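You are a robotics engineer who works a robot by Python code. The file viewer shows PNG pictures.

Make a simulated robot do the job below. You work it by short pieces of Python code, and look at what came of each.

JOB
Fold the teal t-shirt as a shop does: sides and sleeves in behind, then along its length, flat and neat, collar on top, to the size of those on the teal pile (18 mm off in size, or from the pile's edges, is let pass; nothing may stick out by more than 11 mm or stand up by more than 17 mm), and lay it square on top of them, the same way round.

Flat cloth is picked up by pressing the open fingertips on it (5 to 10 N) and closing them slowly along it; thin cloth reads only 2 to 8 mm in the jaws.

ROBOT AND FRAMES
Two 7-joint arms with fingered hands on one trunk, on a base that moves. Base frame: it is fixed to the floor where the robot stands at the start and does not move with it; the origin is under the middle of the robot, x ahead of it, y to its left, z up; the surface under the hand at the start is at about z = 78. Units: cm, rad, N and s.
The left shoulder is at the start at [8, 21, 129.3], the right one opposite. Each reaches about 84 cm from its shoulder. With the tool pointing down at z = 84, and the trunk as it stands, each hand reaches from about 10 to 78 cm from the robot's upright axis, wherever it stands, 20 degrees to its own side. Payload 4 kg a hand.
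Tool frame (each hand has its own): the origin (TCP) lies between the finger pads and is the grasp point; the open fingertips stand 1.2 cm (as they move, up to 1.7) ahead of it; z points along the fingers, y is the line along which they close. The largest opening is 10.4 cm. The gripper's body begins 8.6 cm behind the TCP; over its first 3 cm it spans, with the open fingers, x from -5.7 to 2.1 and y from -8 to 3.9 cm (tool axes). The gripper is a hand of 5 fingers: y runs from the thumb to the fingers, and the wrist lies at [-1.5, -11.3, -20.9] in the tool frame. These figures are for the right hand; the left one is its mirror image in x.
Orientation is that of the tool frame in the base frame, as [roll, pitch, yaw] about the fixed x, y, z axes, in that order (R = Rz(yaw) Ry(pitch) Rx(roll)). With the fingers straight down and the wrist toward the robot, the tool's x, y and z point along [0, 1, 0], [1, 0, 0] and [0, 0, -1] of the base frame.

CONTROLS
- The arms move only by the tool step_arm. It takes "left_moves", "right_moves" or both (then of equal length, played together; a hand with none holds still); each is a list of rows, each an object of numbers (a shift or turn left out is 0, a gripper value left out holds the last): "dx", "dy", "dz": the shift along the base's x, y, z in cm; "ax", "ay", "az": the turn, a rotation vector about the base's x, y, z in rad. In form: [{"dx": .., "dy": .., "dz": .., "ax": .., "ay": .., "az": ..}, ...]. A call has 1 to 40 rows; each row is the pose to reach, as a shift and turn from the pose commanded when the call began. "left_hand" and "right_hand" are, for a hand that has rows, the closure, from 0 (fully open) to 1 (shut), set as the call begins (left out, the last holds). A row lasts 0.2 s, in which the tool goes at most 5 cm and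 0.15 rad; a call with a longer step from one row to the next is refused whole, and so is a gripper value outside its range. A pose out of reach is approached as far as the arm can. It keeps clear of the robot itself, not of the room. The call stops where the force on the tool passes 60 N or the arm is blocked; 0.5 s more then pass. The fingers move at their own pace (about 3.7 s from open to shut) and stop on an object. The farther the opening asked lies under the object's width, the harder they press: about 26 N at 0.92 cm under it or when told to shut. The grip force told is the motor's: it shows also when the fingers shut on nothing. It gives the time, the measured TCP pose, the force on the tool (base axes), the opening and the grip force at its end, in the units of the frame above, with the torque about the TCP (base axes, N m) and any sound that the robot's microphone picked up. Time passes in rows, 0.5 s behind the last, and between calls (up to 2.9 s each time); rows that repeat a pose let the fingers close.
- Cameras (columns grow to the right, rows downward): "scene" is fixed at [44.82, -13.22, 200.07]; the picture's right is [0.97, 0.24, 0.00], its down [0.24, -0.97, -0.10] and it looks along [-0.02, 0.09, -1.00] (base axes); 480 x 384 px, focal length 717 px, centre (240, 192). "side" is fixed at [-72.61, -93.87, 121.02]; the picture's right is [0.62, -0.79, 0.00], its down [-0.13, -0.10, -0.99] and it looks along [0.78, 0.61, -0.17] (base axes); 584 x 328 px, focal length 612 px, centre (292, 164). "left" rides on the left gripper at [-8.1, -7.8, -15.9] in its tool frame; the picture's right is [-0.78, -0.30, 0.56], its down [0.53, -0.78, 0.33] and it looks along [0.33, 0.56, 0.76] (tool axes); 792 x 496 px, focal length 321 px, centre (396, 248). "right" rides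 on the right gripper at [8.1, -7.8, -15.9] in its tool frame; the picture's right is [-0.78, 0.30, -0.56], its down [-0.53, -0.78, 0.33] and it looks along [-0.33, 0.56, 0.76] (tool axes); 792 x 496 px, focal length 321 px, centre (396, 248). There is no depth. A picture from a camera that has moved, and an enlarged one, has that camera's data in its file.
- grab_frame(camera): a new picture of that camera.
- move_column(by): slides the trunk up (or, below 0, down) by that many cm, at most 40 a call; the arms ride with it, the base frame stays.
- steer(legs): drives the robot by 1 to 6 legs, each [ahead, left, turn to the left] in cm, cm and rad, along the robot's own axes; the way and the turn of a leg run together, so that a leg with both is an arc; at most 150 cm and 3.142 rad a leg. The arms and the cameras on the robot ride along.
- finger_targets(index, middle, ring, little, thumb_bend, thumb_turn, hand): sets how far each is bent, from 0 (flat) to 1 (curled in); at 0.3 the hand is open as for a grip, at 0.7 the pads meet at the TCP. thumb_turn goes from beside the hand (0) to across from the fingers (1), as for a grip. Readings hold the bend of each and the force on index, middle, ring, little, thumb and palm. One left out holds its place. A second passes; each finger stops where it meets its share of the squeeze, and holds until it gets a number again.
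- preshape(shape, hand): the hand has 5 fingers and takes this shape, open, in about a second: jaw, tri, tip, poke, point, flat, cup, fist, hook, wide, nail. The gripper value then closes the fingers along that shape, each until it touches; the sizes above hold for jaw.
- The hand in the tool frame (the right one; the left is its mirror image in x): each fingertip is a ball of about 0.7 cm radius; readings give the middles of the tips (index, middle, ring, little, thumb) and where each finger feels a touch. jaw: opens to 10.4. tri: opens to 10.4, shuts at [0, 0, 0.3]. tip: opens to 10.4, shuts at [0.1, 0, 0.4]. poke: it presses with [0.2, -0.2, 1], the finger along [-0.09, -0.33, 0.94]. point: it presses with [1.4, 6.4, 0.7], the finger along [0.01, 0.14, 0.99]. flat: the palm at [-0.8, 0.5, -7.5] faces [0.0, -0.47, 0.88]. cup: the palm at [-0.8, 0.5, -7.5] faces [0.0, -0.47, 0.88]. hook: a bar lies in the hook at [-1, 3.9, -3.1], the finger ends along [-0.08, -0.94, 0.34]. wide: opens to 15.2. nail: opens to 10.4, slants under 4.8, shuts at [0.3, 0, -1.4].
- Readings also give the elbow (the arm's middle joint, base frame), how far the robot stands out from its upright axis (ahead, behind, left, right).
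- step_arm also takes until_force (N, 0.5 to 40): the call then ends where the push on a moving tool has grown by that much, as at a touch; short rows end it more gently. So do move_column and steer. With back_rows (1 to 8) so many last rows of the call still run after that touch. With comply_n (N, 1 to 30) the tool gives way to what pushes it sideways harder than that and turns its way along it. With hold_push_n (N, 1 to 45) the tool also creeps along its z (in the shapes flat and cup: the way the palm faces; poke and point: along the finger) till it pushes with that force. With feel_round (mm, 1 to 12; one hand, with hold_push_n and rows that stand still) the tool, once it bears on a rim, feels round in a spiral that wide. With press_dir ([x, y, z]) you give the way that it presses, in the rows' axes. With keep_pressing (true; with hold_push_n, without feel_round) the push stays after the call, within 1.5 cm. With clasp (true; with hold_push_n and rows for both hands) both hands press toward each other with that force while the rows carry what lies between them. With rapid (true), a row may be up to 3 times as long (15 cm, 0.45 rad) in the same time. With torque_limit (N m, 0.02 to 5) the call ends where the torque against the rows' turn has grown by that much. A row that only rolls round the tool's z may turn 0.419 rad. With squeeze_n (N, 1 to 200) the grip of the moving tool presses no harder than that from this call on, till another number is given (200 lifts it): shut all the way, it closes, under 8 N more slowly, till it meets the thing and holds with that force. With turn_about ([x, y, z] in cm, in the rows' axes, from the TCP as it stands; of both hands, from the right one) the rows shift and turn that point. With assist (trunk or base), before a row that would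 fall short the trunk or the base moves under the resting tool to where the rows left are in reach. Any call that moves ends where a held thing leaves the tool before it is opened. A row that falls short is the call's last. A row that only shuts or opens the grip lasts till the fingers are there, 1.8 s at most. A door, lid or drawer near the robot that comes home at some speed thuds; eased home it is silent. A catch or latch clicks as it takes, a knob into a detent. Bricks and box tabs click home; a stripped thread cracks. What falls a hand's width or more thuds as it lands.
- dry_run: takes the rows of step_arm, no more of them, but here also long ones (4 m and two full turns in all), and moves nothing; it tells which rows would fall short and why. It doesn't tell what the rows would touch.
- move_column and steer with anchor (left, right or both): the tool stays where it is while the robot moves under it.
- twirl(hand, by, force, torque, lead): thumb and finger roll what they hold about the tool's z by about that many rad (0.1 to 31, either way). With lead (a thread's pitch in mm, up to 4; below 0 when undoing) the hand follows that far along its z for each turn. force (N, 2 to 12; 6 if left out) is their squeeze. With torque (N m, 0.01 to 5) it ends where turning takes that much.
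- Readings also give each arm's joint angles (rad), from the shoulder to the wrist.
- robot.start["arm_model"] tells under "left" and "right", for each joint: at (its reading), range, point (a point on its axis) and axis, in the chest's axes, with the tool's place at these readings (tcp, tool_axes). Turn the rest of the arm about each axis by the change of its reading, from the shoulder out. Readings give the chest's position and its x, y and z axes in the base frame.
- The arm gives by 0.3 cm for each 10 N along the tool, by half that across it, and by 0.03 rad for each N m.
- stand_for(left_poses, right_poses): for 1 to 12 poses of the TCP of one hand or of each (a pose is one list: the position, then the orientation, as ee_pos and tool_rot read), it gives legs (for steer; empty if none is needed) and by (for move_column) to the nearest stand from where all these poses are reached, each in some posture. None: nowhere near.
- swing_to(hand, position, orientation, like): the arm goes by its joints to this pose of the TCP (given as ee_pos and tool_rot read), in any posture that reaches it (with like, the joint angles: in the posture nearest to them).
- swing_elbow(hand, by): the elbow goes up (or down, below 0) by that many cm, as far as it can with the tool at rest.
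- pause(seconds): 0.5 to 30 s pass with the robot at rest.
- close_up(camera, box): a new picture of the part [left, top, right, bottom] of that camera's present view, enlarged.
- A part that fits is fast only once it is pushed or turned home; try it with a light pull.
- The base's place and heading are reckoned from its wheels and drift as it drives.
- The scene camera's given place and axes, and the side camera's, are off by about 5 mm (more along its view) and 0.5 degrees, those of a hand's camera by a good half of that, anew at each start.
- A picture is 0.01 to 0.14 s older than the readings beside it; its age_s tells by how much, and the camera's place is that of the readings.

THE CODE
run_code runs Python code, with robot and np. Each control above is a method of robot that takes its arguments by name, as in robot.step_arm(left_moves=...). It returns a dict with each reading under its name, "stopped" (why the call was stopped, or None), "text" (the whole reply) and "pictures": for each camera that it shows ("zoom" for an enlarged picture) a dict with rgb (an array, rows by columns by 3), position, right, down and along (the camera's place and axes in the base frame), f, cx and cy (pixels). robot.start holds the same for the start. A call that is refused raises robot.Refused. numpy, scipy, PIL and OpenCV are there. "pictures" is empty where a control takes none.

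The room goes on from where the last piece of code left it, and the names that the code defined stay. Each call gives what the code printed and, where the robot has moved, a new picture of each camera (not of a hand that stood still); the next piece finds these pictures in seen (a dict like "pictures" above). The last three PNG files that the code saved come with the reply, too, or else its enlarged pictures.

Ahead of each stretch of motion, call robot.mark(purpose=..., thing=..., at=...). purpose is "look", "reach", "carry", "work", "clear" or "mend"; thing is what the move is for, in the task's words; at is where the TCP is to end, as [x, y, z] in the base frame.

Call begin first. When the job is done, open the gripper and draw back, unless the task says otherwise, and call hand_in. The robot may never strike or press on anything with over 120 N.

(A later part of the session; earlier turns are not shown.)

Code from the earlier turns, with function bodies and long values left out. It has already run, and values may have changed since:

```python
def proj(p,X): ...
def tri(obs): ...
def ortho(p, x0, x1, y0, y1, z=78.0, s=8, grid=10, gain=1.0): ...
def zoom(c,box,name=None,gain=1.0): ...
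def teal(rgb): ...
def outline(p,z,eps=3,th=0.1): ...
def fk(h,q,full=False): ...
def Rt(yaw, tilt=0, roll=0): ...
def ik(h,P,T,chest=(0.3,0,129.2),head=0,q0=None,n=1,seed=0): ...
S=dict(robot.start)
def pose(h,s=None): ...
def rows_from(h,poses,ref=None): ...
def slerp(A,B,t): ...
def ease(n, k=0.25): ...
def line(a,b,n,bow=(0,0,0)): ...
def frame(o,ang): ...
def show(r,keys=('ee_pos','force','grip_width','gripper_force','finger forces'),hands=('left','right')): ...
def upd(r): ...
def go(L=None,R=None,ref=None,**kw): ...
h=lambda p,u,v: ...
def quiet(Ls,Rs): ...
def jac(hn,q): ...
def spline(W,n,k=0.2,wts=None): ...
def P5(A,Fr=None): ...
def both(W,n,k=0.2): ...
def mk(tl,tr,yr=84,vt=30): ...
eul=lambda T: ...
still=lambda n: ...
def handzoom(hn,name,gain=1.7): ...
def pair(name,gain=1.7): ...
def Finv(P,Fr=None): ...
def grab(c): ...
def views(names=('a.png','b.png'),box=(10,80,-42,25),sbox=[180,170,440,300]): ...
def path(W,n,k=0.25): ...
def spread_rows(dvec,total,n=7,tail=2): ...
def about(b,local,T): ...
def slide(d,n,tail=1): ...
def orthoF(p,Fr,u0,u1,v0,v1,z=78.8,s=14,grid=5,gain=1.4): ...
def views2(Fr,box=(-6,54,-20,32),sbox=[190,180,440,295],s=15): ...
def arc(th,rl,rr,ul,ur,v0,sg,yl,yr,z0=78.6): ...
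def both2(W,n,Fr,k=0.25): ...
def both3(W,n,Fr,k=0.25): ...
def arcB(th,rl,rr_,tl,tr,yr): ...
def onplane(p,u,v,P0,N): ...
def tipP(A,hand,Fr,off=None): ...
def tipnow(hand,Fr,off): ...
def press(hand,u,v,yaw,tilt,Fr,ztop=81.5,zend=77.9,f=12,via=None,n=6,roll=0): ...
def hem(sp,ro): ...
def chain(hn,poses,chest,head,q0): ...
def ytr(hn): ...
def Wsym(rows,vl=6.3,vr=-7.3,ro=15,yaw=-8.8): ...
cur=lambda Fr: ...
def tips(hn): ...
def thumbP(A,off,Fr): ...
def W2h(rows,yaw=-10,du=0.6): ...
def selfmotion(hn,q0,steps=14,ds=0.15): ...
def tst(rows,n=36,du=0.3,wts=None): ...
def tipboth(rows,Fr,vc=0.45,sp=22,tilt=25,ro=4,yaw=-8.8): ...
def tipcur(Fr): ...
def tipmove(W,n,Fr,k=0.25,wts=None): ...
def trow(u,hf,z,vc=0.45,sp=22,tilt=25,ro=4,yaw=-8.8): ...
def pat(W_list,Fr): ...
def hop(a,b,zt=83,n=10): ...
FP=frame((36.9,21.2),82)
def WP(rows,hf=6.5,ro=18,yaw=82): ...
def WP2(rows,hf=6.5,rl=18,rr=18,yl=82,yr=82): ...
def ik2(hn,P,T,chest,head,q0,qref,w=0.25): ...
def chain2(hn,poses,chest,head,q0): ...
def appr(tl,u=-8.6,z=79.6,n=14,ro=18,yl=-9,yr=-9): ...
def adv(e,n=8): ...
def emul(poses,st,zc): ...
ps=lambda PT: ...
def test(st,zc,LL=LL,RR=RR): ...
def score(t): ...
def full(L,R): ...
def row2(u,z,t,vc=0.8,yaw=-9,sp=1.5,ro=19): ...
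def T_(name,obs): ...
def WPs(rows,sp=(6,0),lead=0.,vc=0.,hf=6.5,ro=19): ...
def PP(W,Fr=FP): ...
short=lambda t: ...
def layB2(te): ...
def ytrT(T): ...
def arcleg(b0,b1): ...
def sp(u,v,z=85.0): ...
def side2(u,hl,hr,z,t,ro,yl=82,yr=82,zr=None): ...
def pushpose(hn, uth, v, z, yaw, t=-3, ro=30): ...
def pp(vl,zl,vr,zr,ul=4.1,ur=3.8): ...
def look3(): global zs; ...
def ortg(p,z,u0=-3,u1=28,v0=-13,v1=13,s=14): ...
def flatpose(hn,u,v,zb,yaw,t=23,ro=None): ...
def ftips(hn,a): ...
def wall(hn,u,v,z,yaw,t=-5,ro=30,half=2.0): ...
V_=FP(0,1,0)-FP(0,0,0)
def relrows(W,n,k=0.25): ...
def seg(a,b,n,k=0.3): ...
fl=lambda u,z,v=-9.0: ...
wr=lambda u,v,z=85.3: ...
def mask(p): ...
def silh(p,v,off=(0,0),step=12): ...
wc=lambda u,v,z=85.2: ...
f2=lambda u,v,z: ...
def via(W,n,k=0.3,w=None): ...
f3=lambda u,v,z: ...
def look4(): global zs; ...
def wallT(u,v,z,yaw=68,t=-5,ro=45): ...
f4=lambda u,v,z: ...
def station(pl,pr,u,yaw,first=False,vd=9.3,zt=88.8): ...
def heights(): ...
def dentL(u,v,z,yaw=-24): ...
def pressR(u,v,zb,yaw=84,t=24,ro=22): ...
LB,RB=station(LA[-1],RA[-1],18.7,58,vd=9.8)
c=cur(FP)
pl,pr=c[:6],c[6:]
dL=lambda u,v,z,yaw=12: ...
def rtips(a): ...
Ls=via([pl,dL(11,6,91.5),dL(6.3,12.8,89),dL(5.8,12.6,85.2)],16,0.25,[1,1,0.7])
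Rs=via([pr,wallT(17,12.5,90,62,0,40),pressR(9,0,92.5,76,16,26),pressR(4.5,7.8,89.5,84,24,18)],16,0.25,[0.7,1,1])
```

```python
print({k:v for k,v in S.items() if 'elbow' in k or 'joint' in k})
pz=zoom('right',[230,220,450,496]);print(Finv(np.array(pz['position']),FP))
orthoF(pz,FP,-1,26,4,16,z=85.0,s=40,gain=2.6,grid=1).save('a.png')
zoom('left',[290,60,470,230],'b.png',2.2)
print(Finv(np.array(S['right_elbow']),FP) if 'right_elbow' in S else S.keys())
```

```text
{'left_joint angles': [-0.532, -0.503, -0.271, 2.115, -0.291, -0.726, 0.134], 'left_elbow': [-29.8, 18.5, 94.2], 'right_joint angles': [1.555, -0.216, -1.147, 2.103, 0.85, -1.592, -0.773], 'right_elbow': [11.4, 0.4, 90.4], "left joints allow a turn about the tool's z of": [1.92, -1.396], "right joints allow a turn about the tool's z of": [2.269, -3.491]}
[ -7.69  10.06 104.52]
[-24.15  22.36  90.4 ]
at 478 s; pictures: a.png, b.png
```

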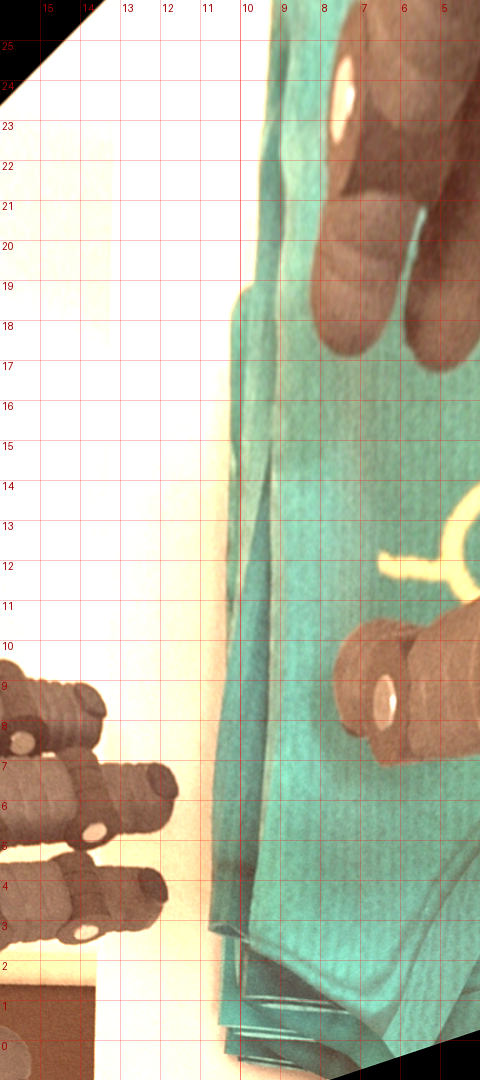

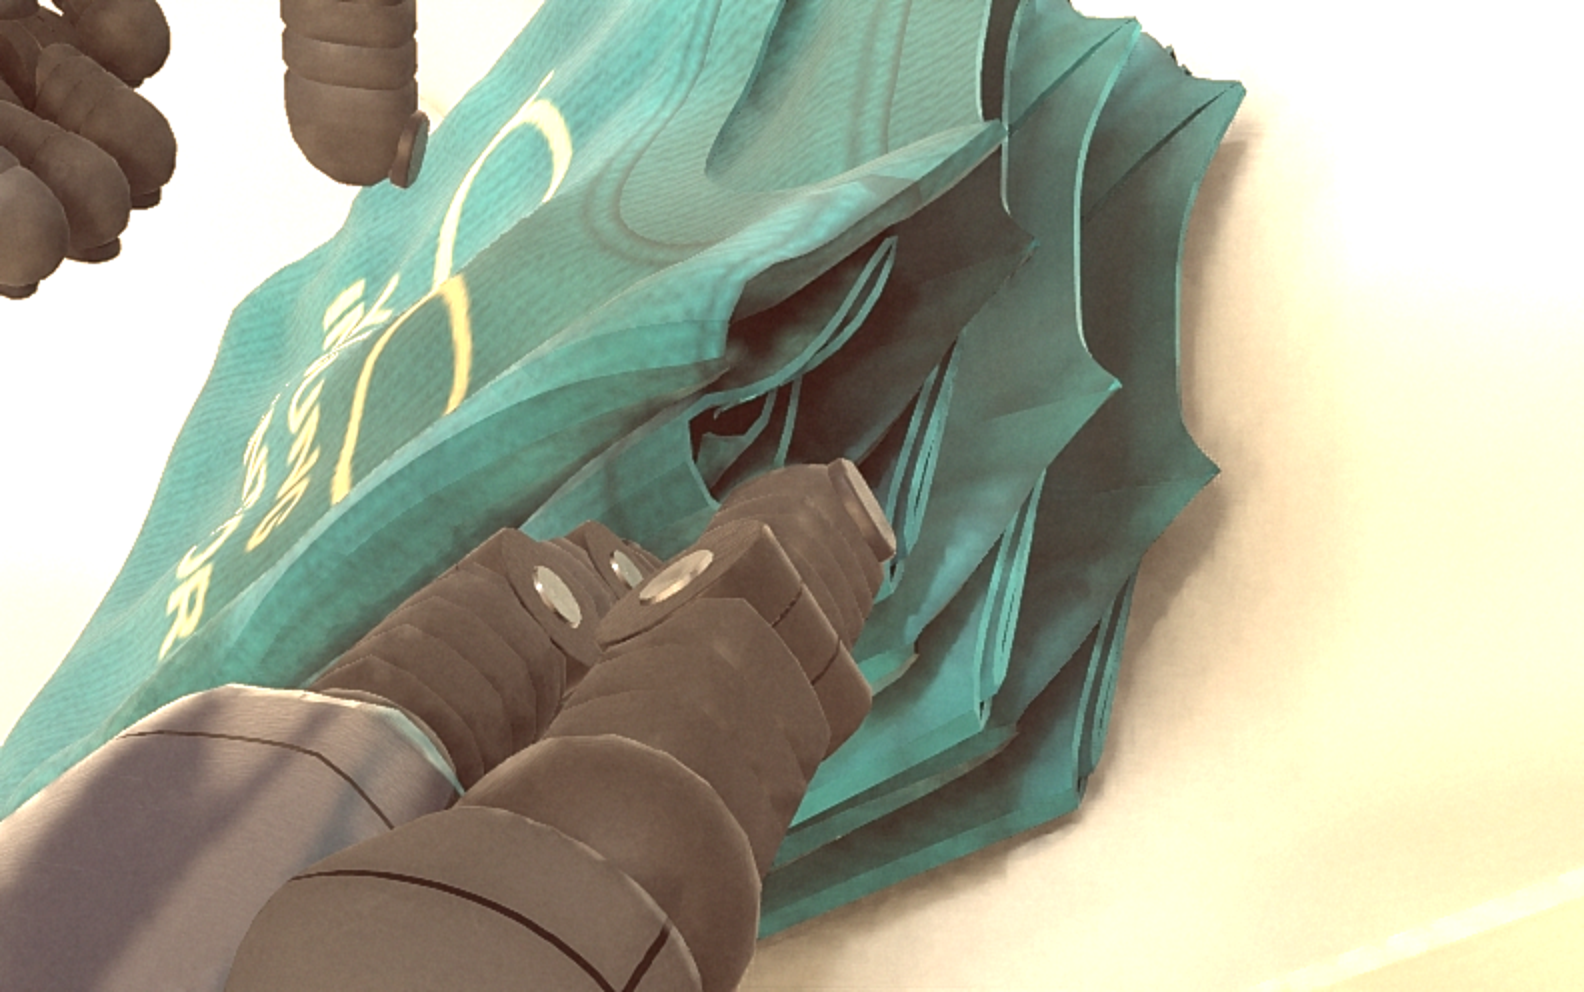

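```python
pR=lambda u,v,z:pressR(u,v,z,84,24,18)
c=cur(FP);pl,pr=c[:6],c[6:]
LA=via([pl,dL(5.8,10.9,85.0),dL(5.8,9.35,85.05)],7,0.2,[1,1]);RA=seg(pr,pR(4.5,8.3,87.6),7)
RA+=seg(RA[-1],pR(4.5,8.65,84.25),7,0.25);RA+=[RA[-1]]*2
LA+=[LA[-1]]*2+seg(LA[-1],dL(5.8,10.1,85.05),4,0.2);LA+=[LA[-1]]*3
RA+=via([RA[-1],pR(4.5,8.5,87.3),pR(6.5,7.8,89.3)],6,0.25,[1,0.7])
LA+=[LA[-1]]*2+via([LA[-1],dL(5.9,11.6,85.1),dL(7.5,12.5,85.1)],4,0.25,[1,1])
print(len(LA),len(RA));q=quiet(P5(LA,FP),P5(RA,FP));print(q)
if 'every row' in q:
    robot.mark(purpose='work',thing='teal t-shirt',at=[float(x) for x in FP(*RA[14][:3])])
    r=go(P5(LA,FP),P5(RA,FP))
def lookL():
    pz=zoom('right',[200,200,470,496]);print(Finv(np.array(pz['position']),FP).round(1))
    orthoF(pz,FP,-1,20,4,16,z=85.0,s=45,gain=2.6,grid=1).save('a.png')
    zoom('left',[290,40,500,230],'b.png',2.2)
    zoom('right',[220,260,440,496],'c.png',2.6)
lookL()
```

```text
22 22
every row is in reach
t 482.7 stopped None chest [-3.07, 4.38, 119.43]
  left {'ee_pos': [16.31, 27.43, 80.58], 'force': [2.4, -0.4, 0.7], 'grip_width': 9.59, 'gripper_force': 0.1, 'finger forces': [0.1, 0.0, 0.1, 0.0, 0.1, 0.0]}
  right {'ee_pos': [30.45, 30.86, 91.31], 'force': [0.6, 0.5, -0.9], 'grip_width': 3.36, 'gripper_force': 0.0, 'finger forces': [0.0, 0.1, 0.1, 0.0, 0.1, 0.1]}
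[ -5.7  10.1 104.2]
at 483 s; pictures: scene, right, left, side, a.png, b.png, c.png
```

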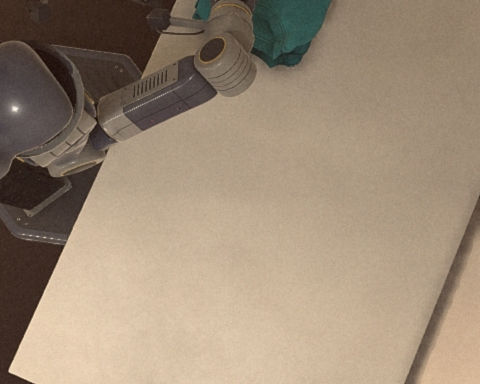

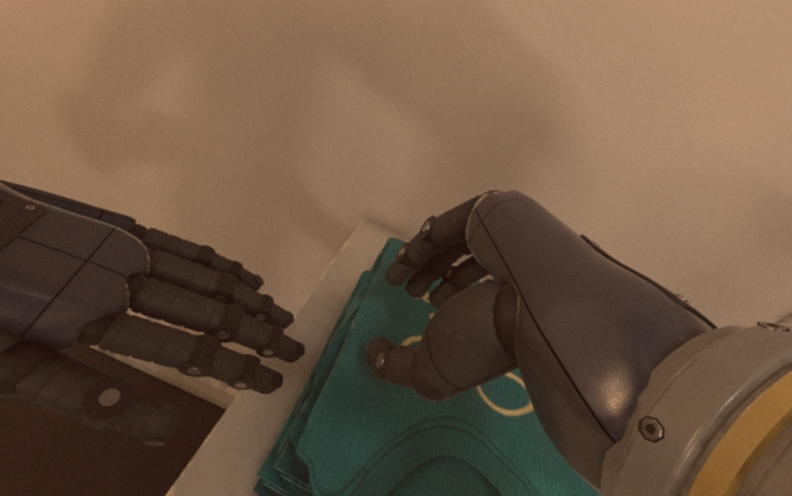

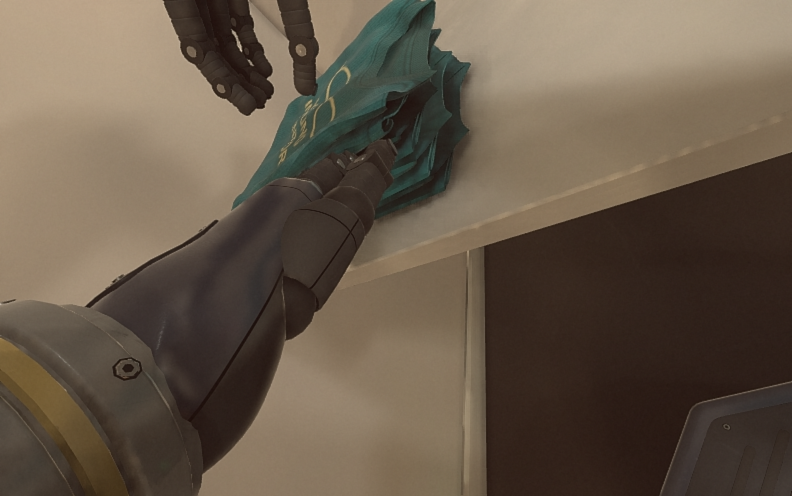

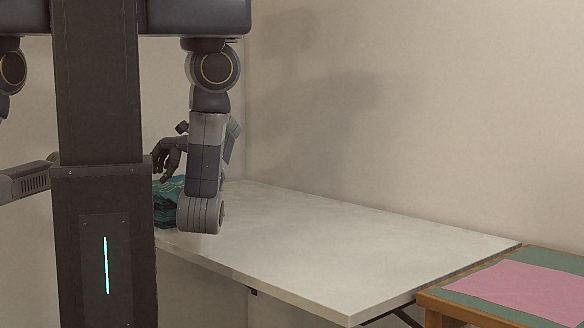

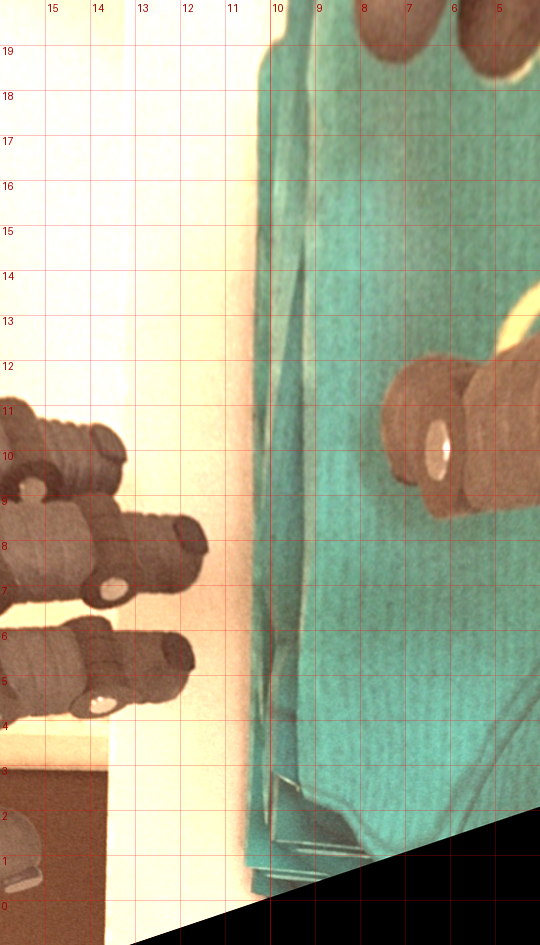

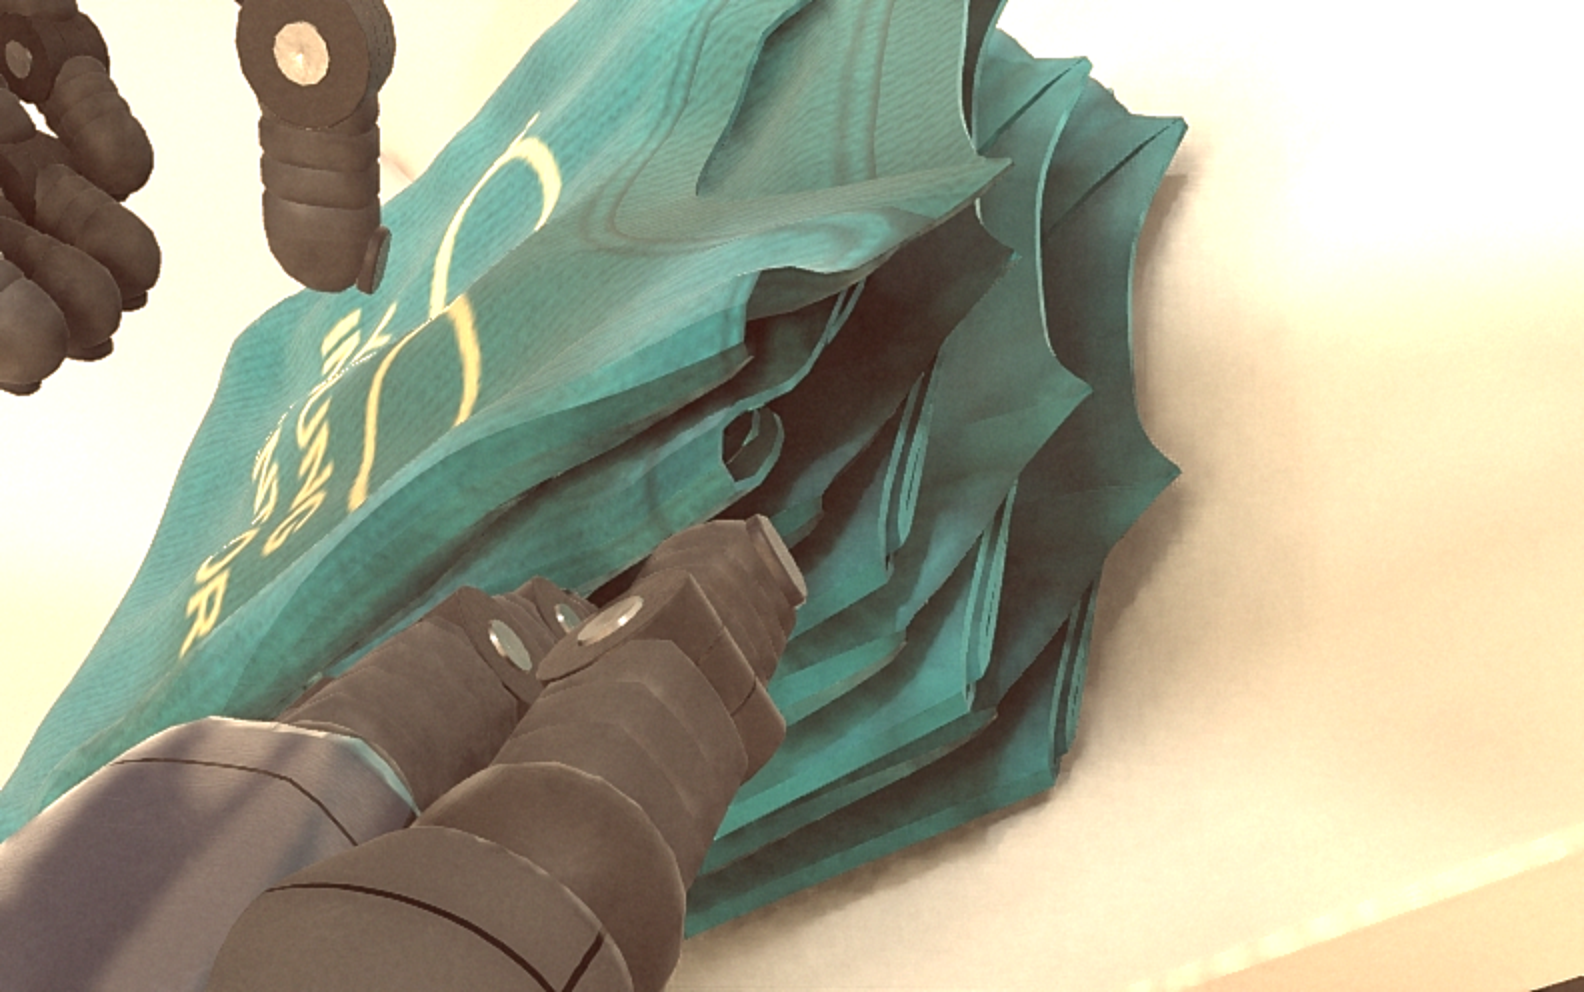

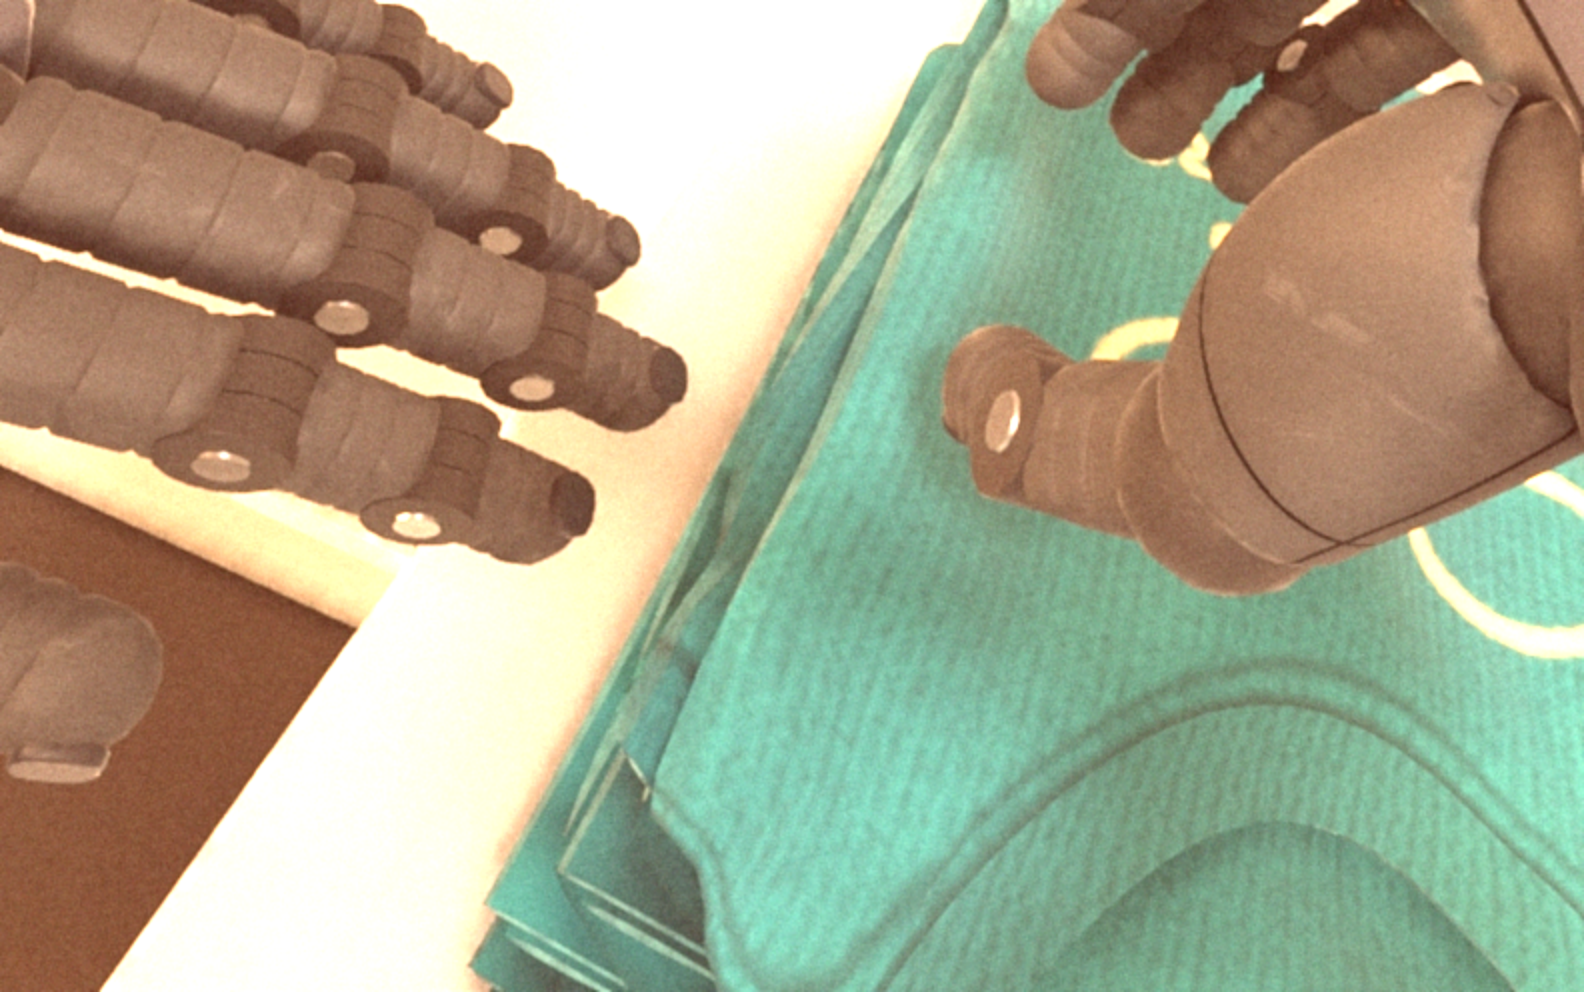

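```python
pzl=zoom('left',[290,40,500,230]);print(pzl['rgb'].shape,Finv(np.array(pzl['position']),FP).round(1))
for nm,(x,y),vs in [('ridge@glasses',(352,508),(8.5,9.0)),('ridge',(440,450),(8.5,9.0)),('ridge2',(270,590),(8.5,9.0)),('ridge3',(160,700),(8.5,9.0)),('shoulder top',(755,272),(8.5,9.0)),('shoulder bottom',(750,355),(9.3,9.4)),('loop top',(725,420),(9.5,9.8)),('loop bot',(740,492),(9.5,9.8))]:
    print(nm,[Finv(onplane(pzl,x/2,y/2,FP(0,v,0),V_),FP).round(2).tolist() for v in vs])
pz=zoom('right',[290,230,410,420]);
orthoF(pz,FP,2,26,7,12,z=85.3,s=45,gain=2.8,grid=1).save('a.png')
```

```text
(496, 792, 3) [-9.2 29.  93.5]
ridge@glasses [[8.55, 8.5, 87.58], [8.12, 9.0, 87.73]]
ridge [[6.61, 8.5, 87.41], [6.23, 9.0, 87.56]]
ridge2 [[11.0, 8.5, 87.43], [10.51, 9.0, 87.58]]
ridge3 [[14.8, 8.5, 87.21], [14.22, 9.0, 87.36]]
shoulder top [[1.09, 8.5, 86.6], [0.84, 9.0, 86.77]]
shoulder bottom [[1.5, 9.3, 86.09], [1.44, 9.4, 86.12]]
loop top [[2.29, 9.5, 85.67], [2.11, 9.8, 85.79]]
loop bot [[2.89, 9.5, 84.73], [2.7, 9.8, 84.87]]
at 483 s; pictures: a.png
```

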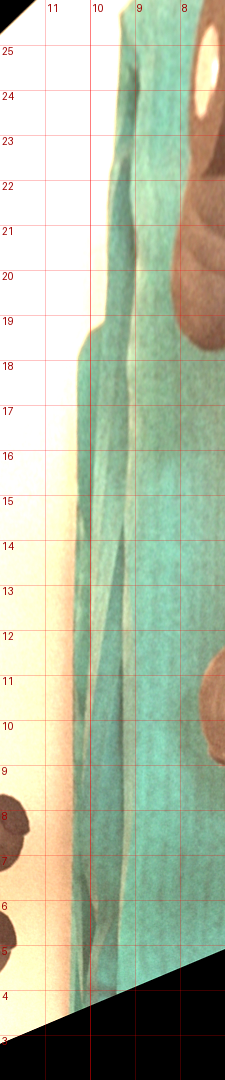

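```python
def stL(pl,pr,u,first=False,vd=9.7,vw=10.25,vp=8.8):
    w=lambda v,z,du=0:dL(u+1.25+du,v,z)
    if first:
        LA=via([pl,w(11.3,85.0,-0.1),w(vd,85.05)],6,0.2,[1,1]);RA=seg(pr,pR(u,vp-0.3,88.3),6)
    else:
        LA=[pl]+via([pl,w(11.4,85.05,-2.6),w(11.4,85.05,-0.3),w(vd,85.05)],8,0.2,[1,1,1.1])
        RA=via([pr,pR(u-3.0,vp-0.2,87.6),pR(u,vp-0.3,88.3)],9,0.25,[1,0.8])
    RA+=seg(RA[-1],pR(u,vp,84.25),7,0.25);RA+=[RA[-1]]
    LA+=[LA[-1]]*2+seg(LA[-1],w(vw,85.05),4,0.2);LA+=[LA[-1]]*2
    return LA,RA
c=cur(FP);pl,pr=c[:6],c[6:]
LA,RA=stL(pl,pr,8.2,True,vd=9.6)
LB,RB=stL(LA[-1],RA[-1],11.5,vd=9.9,vw=10.3)
RC=via([RB[-1],pR(11.6,8.6,87.3),pR(13.3,8.0,89.3)],6,0.25,[1,0.7])
LC=[LB[-1]]*2+via([LB[-1],dL(12.9,11.6,85.1),dL(14.3,12.5,85.1)],4,0.25,[1,1])
Ls=LA+LB+LC;Rs=RA+RB+RC
print(len(Ls),len(Rs));q=quiet(P5(Ls,FP),P5(Rs,FP));print(q)
if 'every row' in q:
    robot.mark(purpose='work',thing='teal t-shirt',at=[float(x) for x in FP(*RB[-1][:3])])
    r=go(P5(Ls,FP),P5(Rs,FP))
def lookL(u0=2):
    global pz,pzl
    pz=zoom('right',[200,200,470,496]);print(Finv(np.array(pz['position']),FP).round(1))
    orthoF(pz,FP,u0,27,4,16,z=85.3,s=45,gain=2.6,grid=1).save('a.png')
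    pzl=zoom('left',[230,0,550,230],'b.png',2.2)
lookL()
```

```text
37 37
every row is in reach
t 490.7 stopped None chest [-3.07, 4.4, 119.41]
  left {'ee_pos': [17.14, 34.15, 80.5], 'force': [1.7, 0.0, 1.4], 'grip_width': 9.59, 'gripper_force': 0.1, 'finger forces': [0.0, 0.1, 0.0, 0.1, 0.0, 0.1]}
  right {'ee_pos': [31.12, 37.77, 91.41], 'force': [-0.7, 0.9, -0.3], 'grip_width': 3.22, 'gripper_force': 0.0, 'finger forces': [0.0, 0.0, 0.0, 0.0, 0.0, 0.0]}
[  1.2  10.4 104.3]
at 491 s; pictures: scene, right, left, side, a.png, b.png
```

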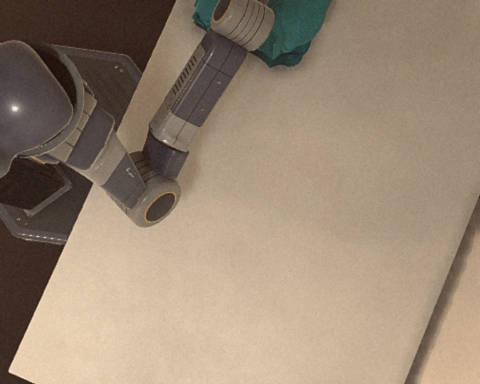

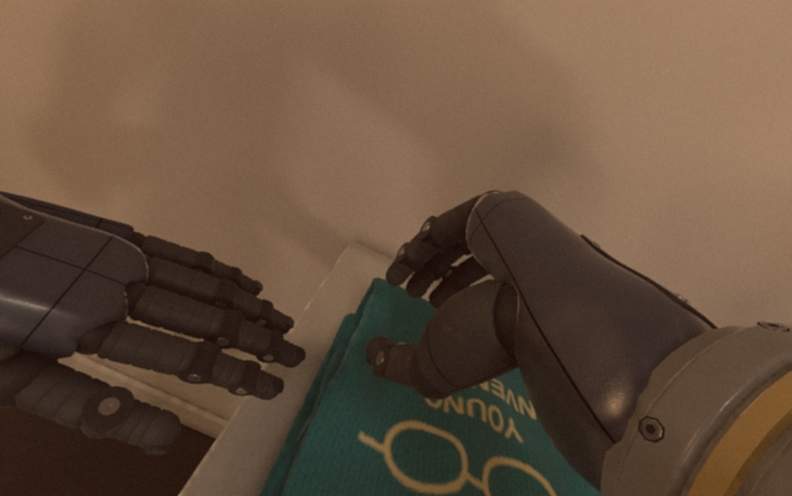

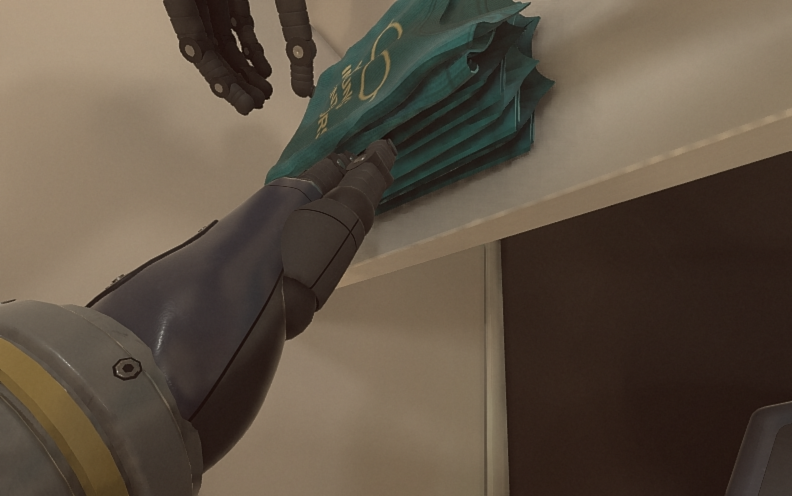

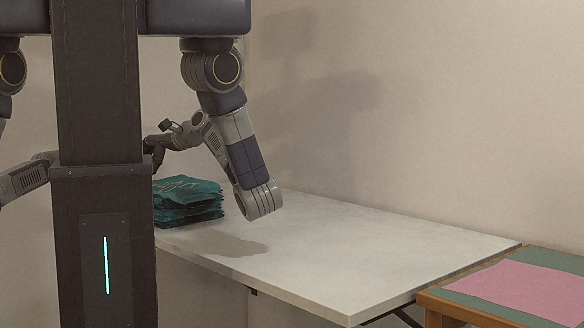

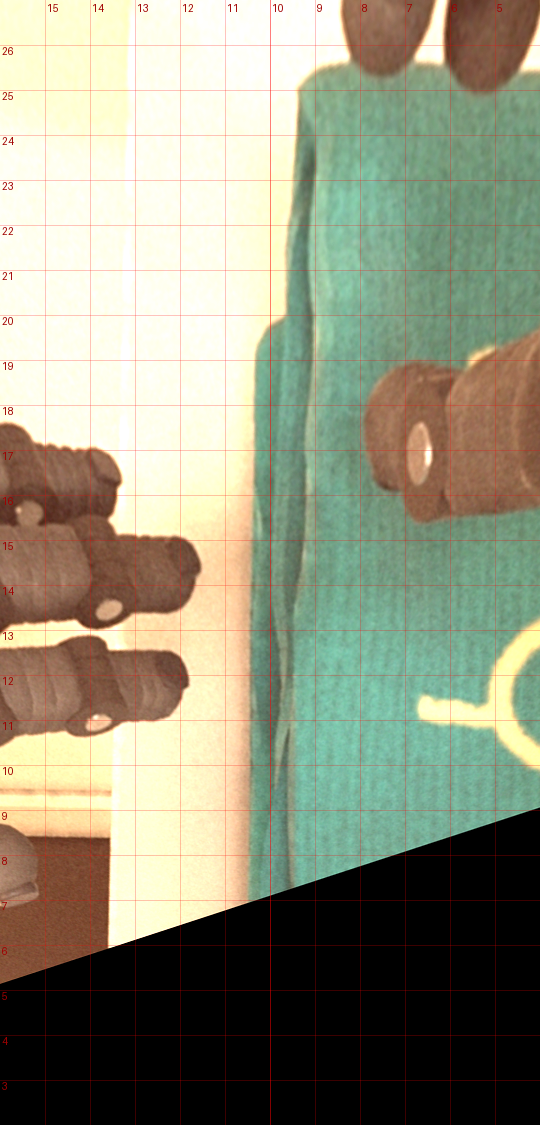

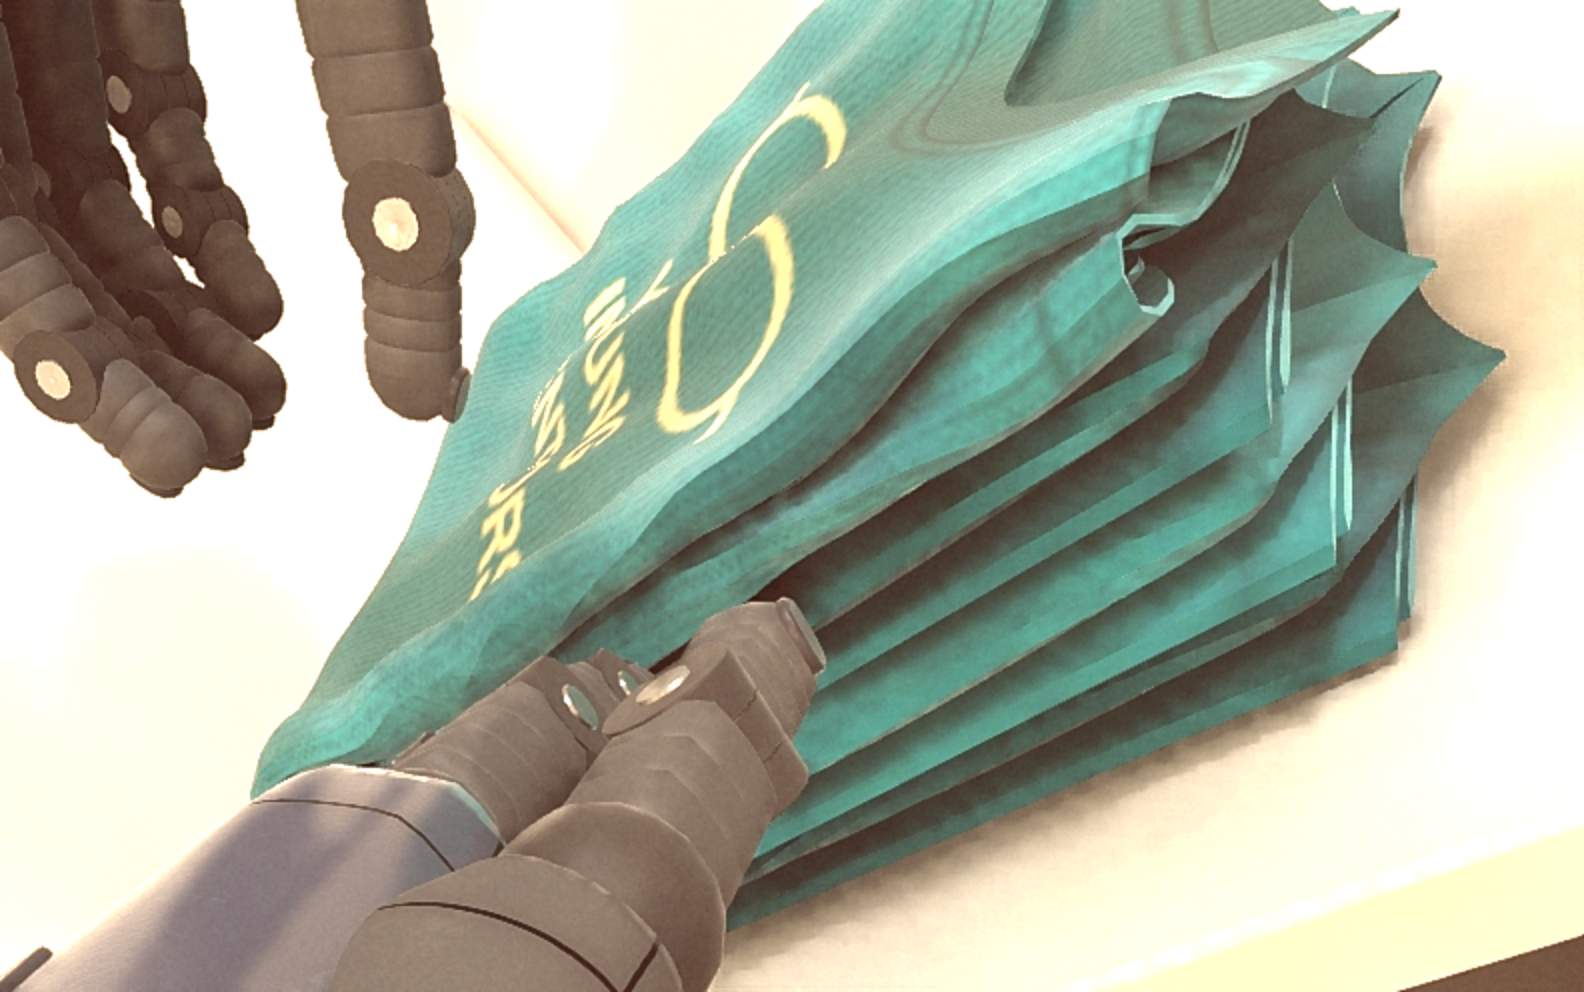

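```python
print(S['right_elbow'],Finv(np.array(S['right_elbow']),FP), S['left_elbow'])
print(Finv(np.array(pzl['position']),FP).round(1))
for nm,(x,y) in [('a',(1100,110)),('a2',(1000,165)),('b',(900,245)),('c',(800,345)),('glasses',(700,440)),('d',(600,520)),('RS',(480,603)),('e',(400,655)),('f',(330,700)),('g',(275,730))]:
    print(nm,[Finv(onplane(pzl,x/2,y/2,FP(0,v,0),V_),FP).round(2).tolist() for v in (7.8,8.5)])
zs=zoom('side',[145,160,235,225],'b.png',1.7);heights()
```

```text
[27.6, -6.6, 91.1] [-28.82   5.34  91.1 ] [-26.3, 19.5, 92.1]
[-2.3 29.2 93.4]
a [[2.24, 7.8, 86.79], [2.09, 8.5, 87.01]]
a2 [[3.67, 7.8, 87.05], [3.47, 8.5, 87.26]]
b [[5.42, 7.8, 87.07], [5.17, 8.5, 87.28]]
c [[7.59, 7.8, 86.86], [7.26, 8.5, 87.08]]
glasses [[10.01, 7.8, 86.68], [9.6, 8.5, 86.9]]
d [[12.57, 7.8, 86.68], [12.08, 8.5, 86.9]]
RS [[15.88, 7.8, 86.86], [15.28, 8.5, 87.08]]
e [[18.31, 7.8, 87.06], [17.63, 8.5, 87.26]]
f [[20.63, 7.8, 87.25], [19.88, 8.5, 87.45]]
g [[22.46, 7.8, 87.5], [21.65, 8.5, 87.69]]
ridge [(25.5, 86.4), (24.1, 86.8), (22.7, 87.1), (21.4, 87.1), (20.1, 86.9), (18.8, 86.8), (17.5, 86.9), (16.2, 86.8), (14.9, 86.8), (13.7, 86.9), (12.4, 87.0), (11.2, 87.0), (9.9, 87.0), (8.7, 87.1), (7.5, 87.2), (6.4, 87.0), (5.2, 86.8), (4.0, 86.2), (3.0, 83.8)]
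at 491 s; pictures: b.png
```

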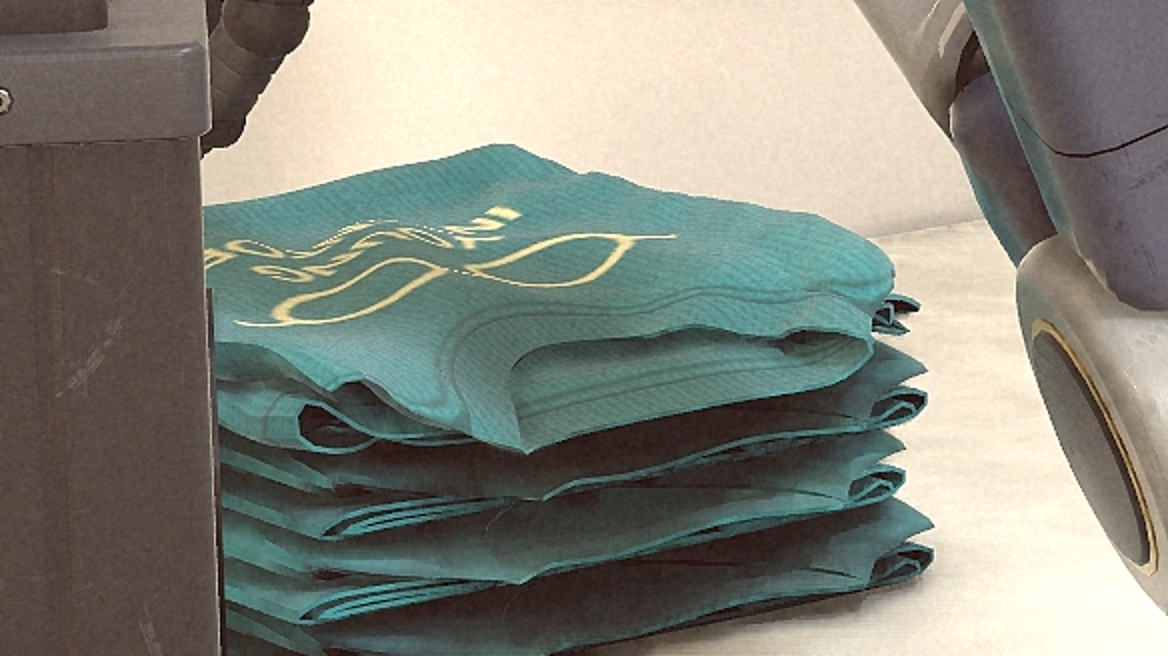

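```python
c=cur(FP);pl,pr=c[:6],c[6:]
LA,RA=stL(pl,pr,17.6,True,vd=10.2,vw=10.25,vp=8.6)
LA[:6]=via([pl,dL(18.3,12.0,85.05),dL(18.85,10.2,85.05)],6,0.2,[1,0.7])
LB,RB=stL(LA[-1],RA[-1],21.4,vd=10.15,vw=10.2,vp=8.5)
RC=via([RB[-1],pR(21.4,8.3,87.6),pR(20.5,7.3,91.5)],6,0.25,[1,1])
LC=[LB[-1]]*2+via([LB[-1],dL(22.6,11.6,85.1),dL(22.4,13.5,85.6)],4,0.25,[1,1])
Ls=LA+LB+LC;Rs=RA+RB+RC
print(len(Ls),len(Rs));q=quiet(P5(Ls,FP),P5(Rs,FP));print(q)
if 'every row' in q:
    robot.mark(purpose='work',thing='teal t-shirt',at=[float(x) for x in FP(*RB[-1][:3])])
    r=go(P5(Ls,FP),P5(Rs,FP))
    lookL(8);heights();print(S['right_elbow'])
```

```text
37 37
every row is in reach
t 498.4 stopped None chest [-3.04, 4.45, 119.46]
  left {'ee_pos': [17.33, 42.3, 80.92], 'force': [1.8, -0.7, 0.2], 'grip_width': 9.59, 'gripper_force': 0.0, 'finger forces': [0.0, 0.0, 0.0, 0.0, 0.0, 0.0]}
  right {'ee_pos': [32.78, 44.55, 93.44], 'force': [1.2, 3.0, -0.9], 'grip_width': 3.17, 'gripper_force': 0.0, 'finger forces': [0.1, 0.0, 0.0, 0.0, 0.0, 0.1]}
[  8.2   9.7 106.4]
ridge [(25.5, 86.4), (24.1, 86.8), (22.8, 87.1), (21.4, 87.1), (20.1, 86.9), (18.8, 86.8), (17.5, 86.9), (16.2, 86.8), (14.9, 86.8), (13.7, 86.9), (12.4, 87.0), (11.2, 87.0), (9.9, 87.0), (8.7, 87.1), (7.5, 87.2), (6.4, 87.0), (5.2, 86.8), (4.0, 85.5), (3.0, 83.7)]
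[35.1, -1.9, 94.6]
at 498 s; pictures: scene, right, left, side, a.png, b.png
```

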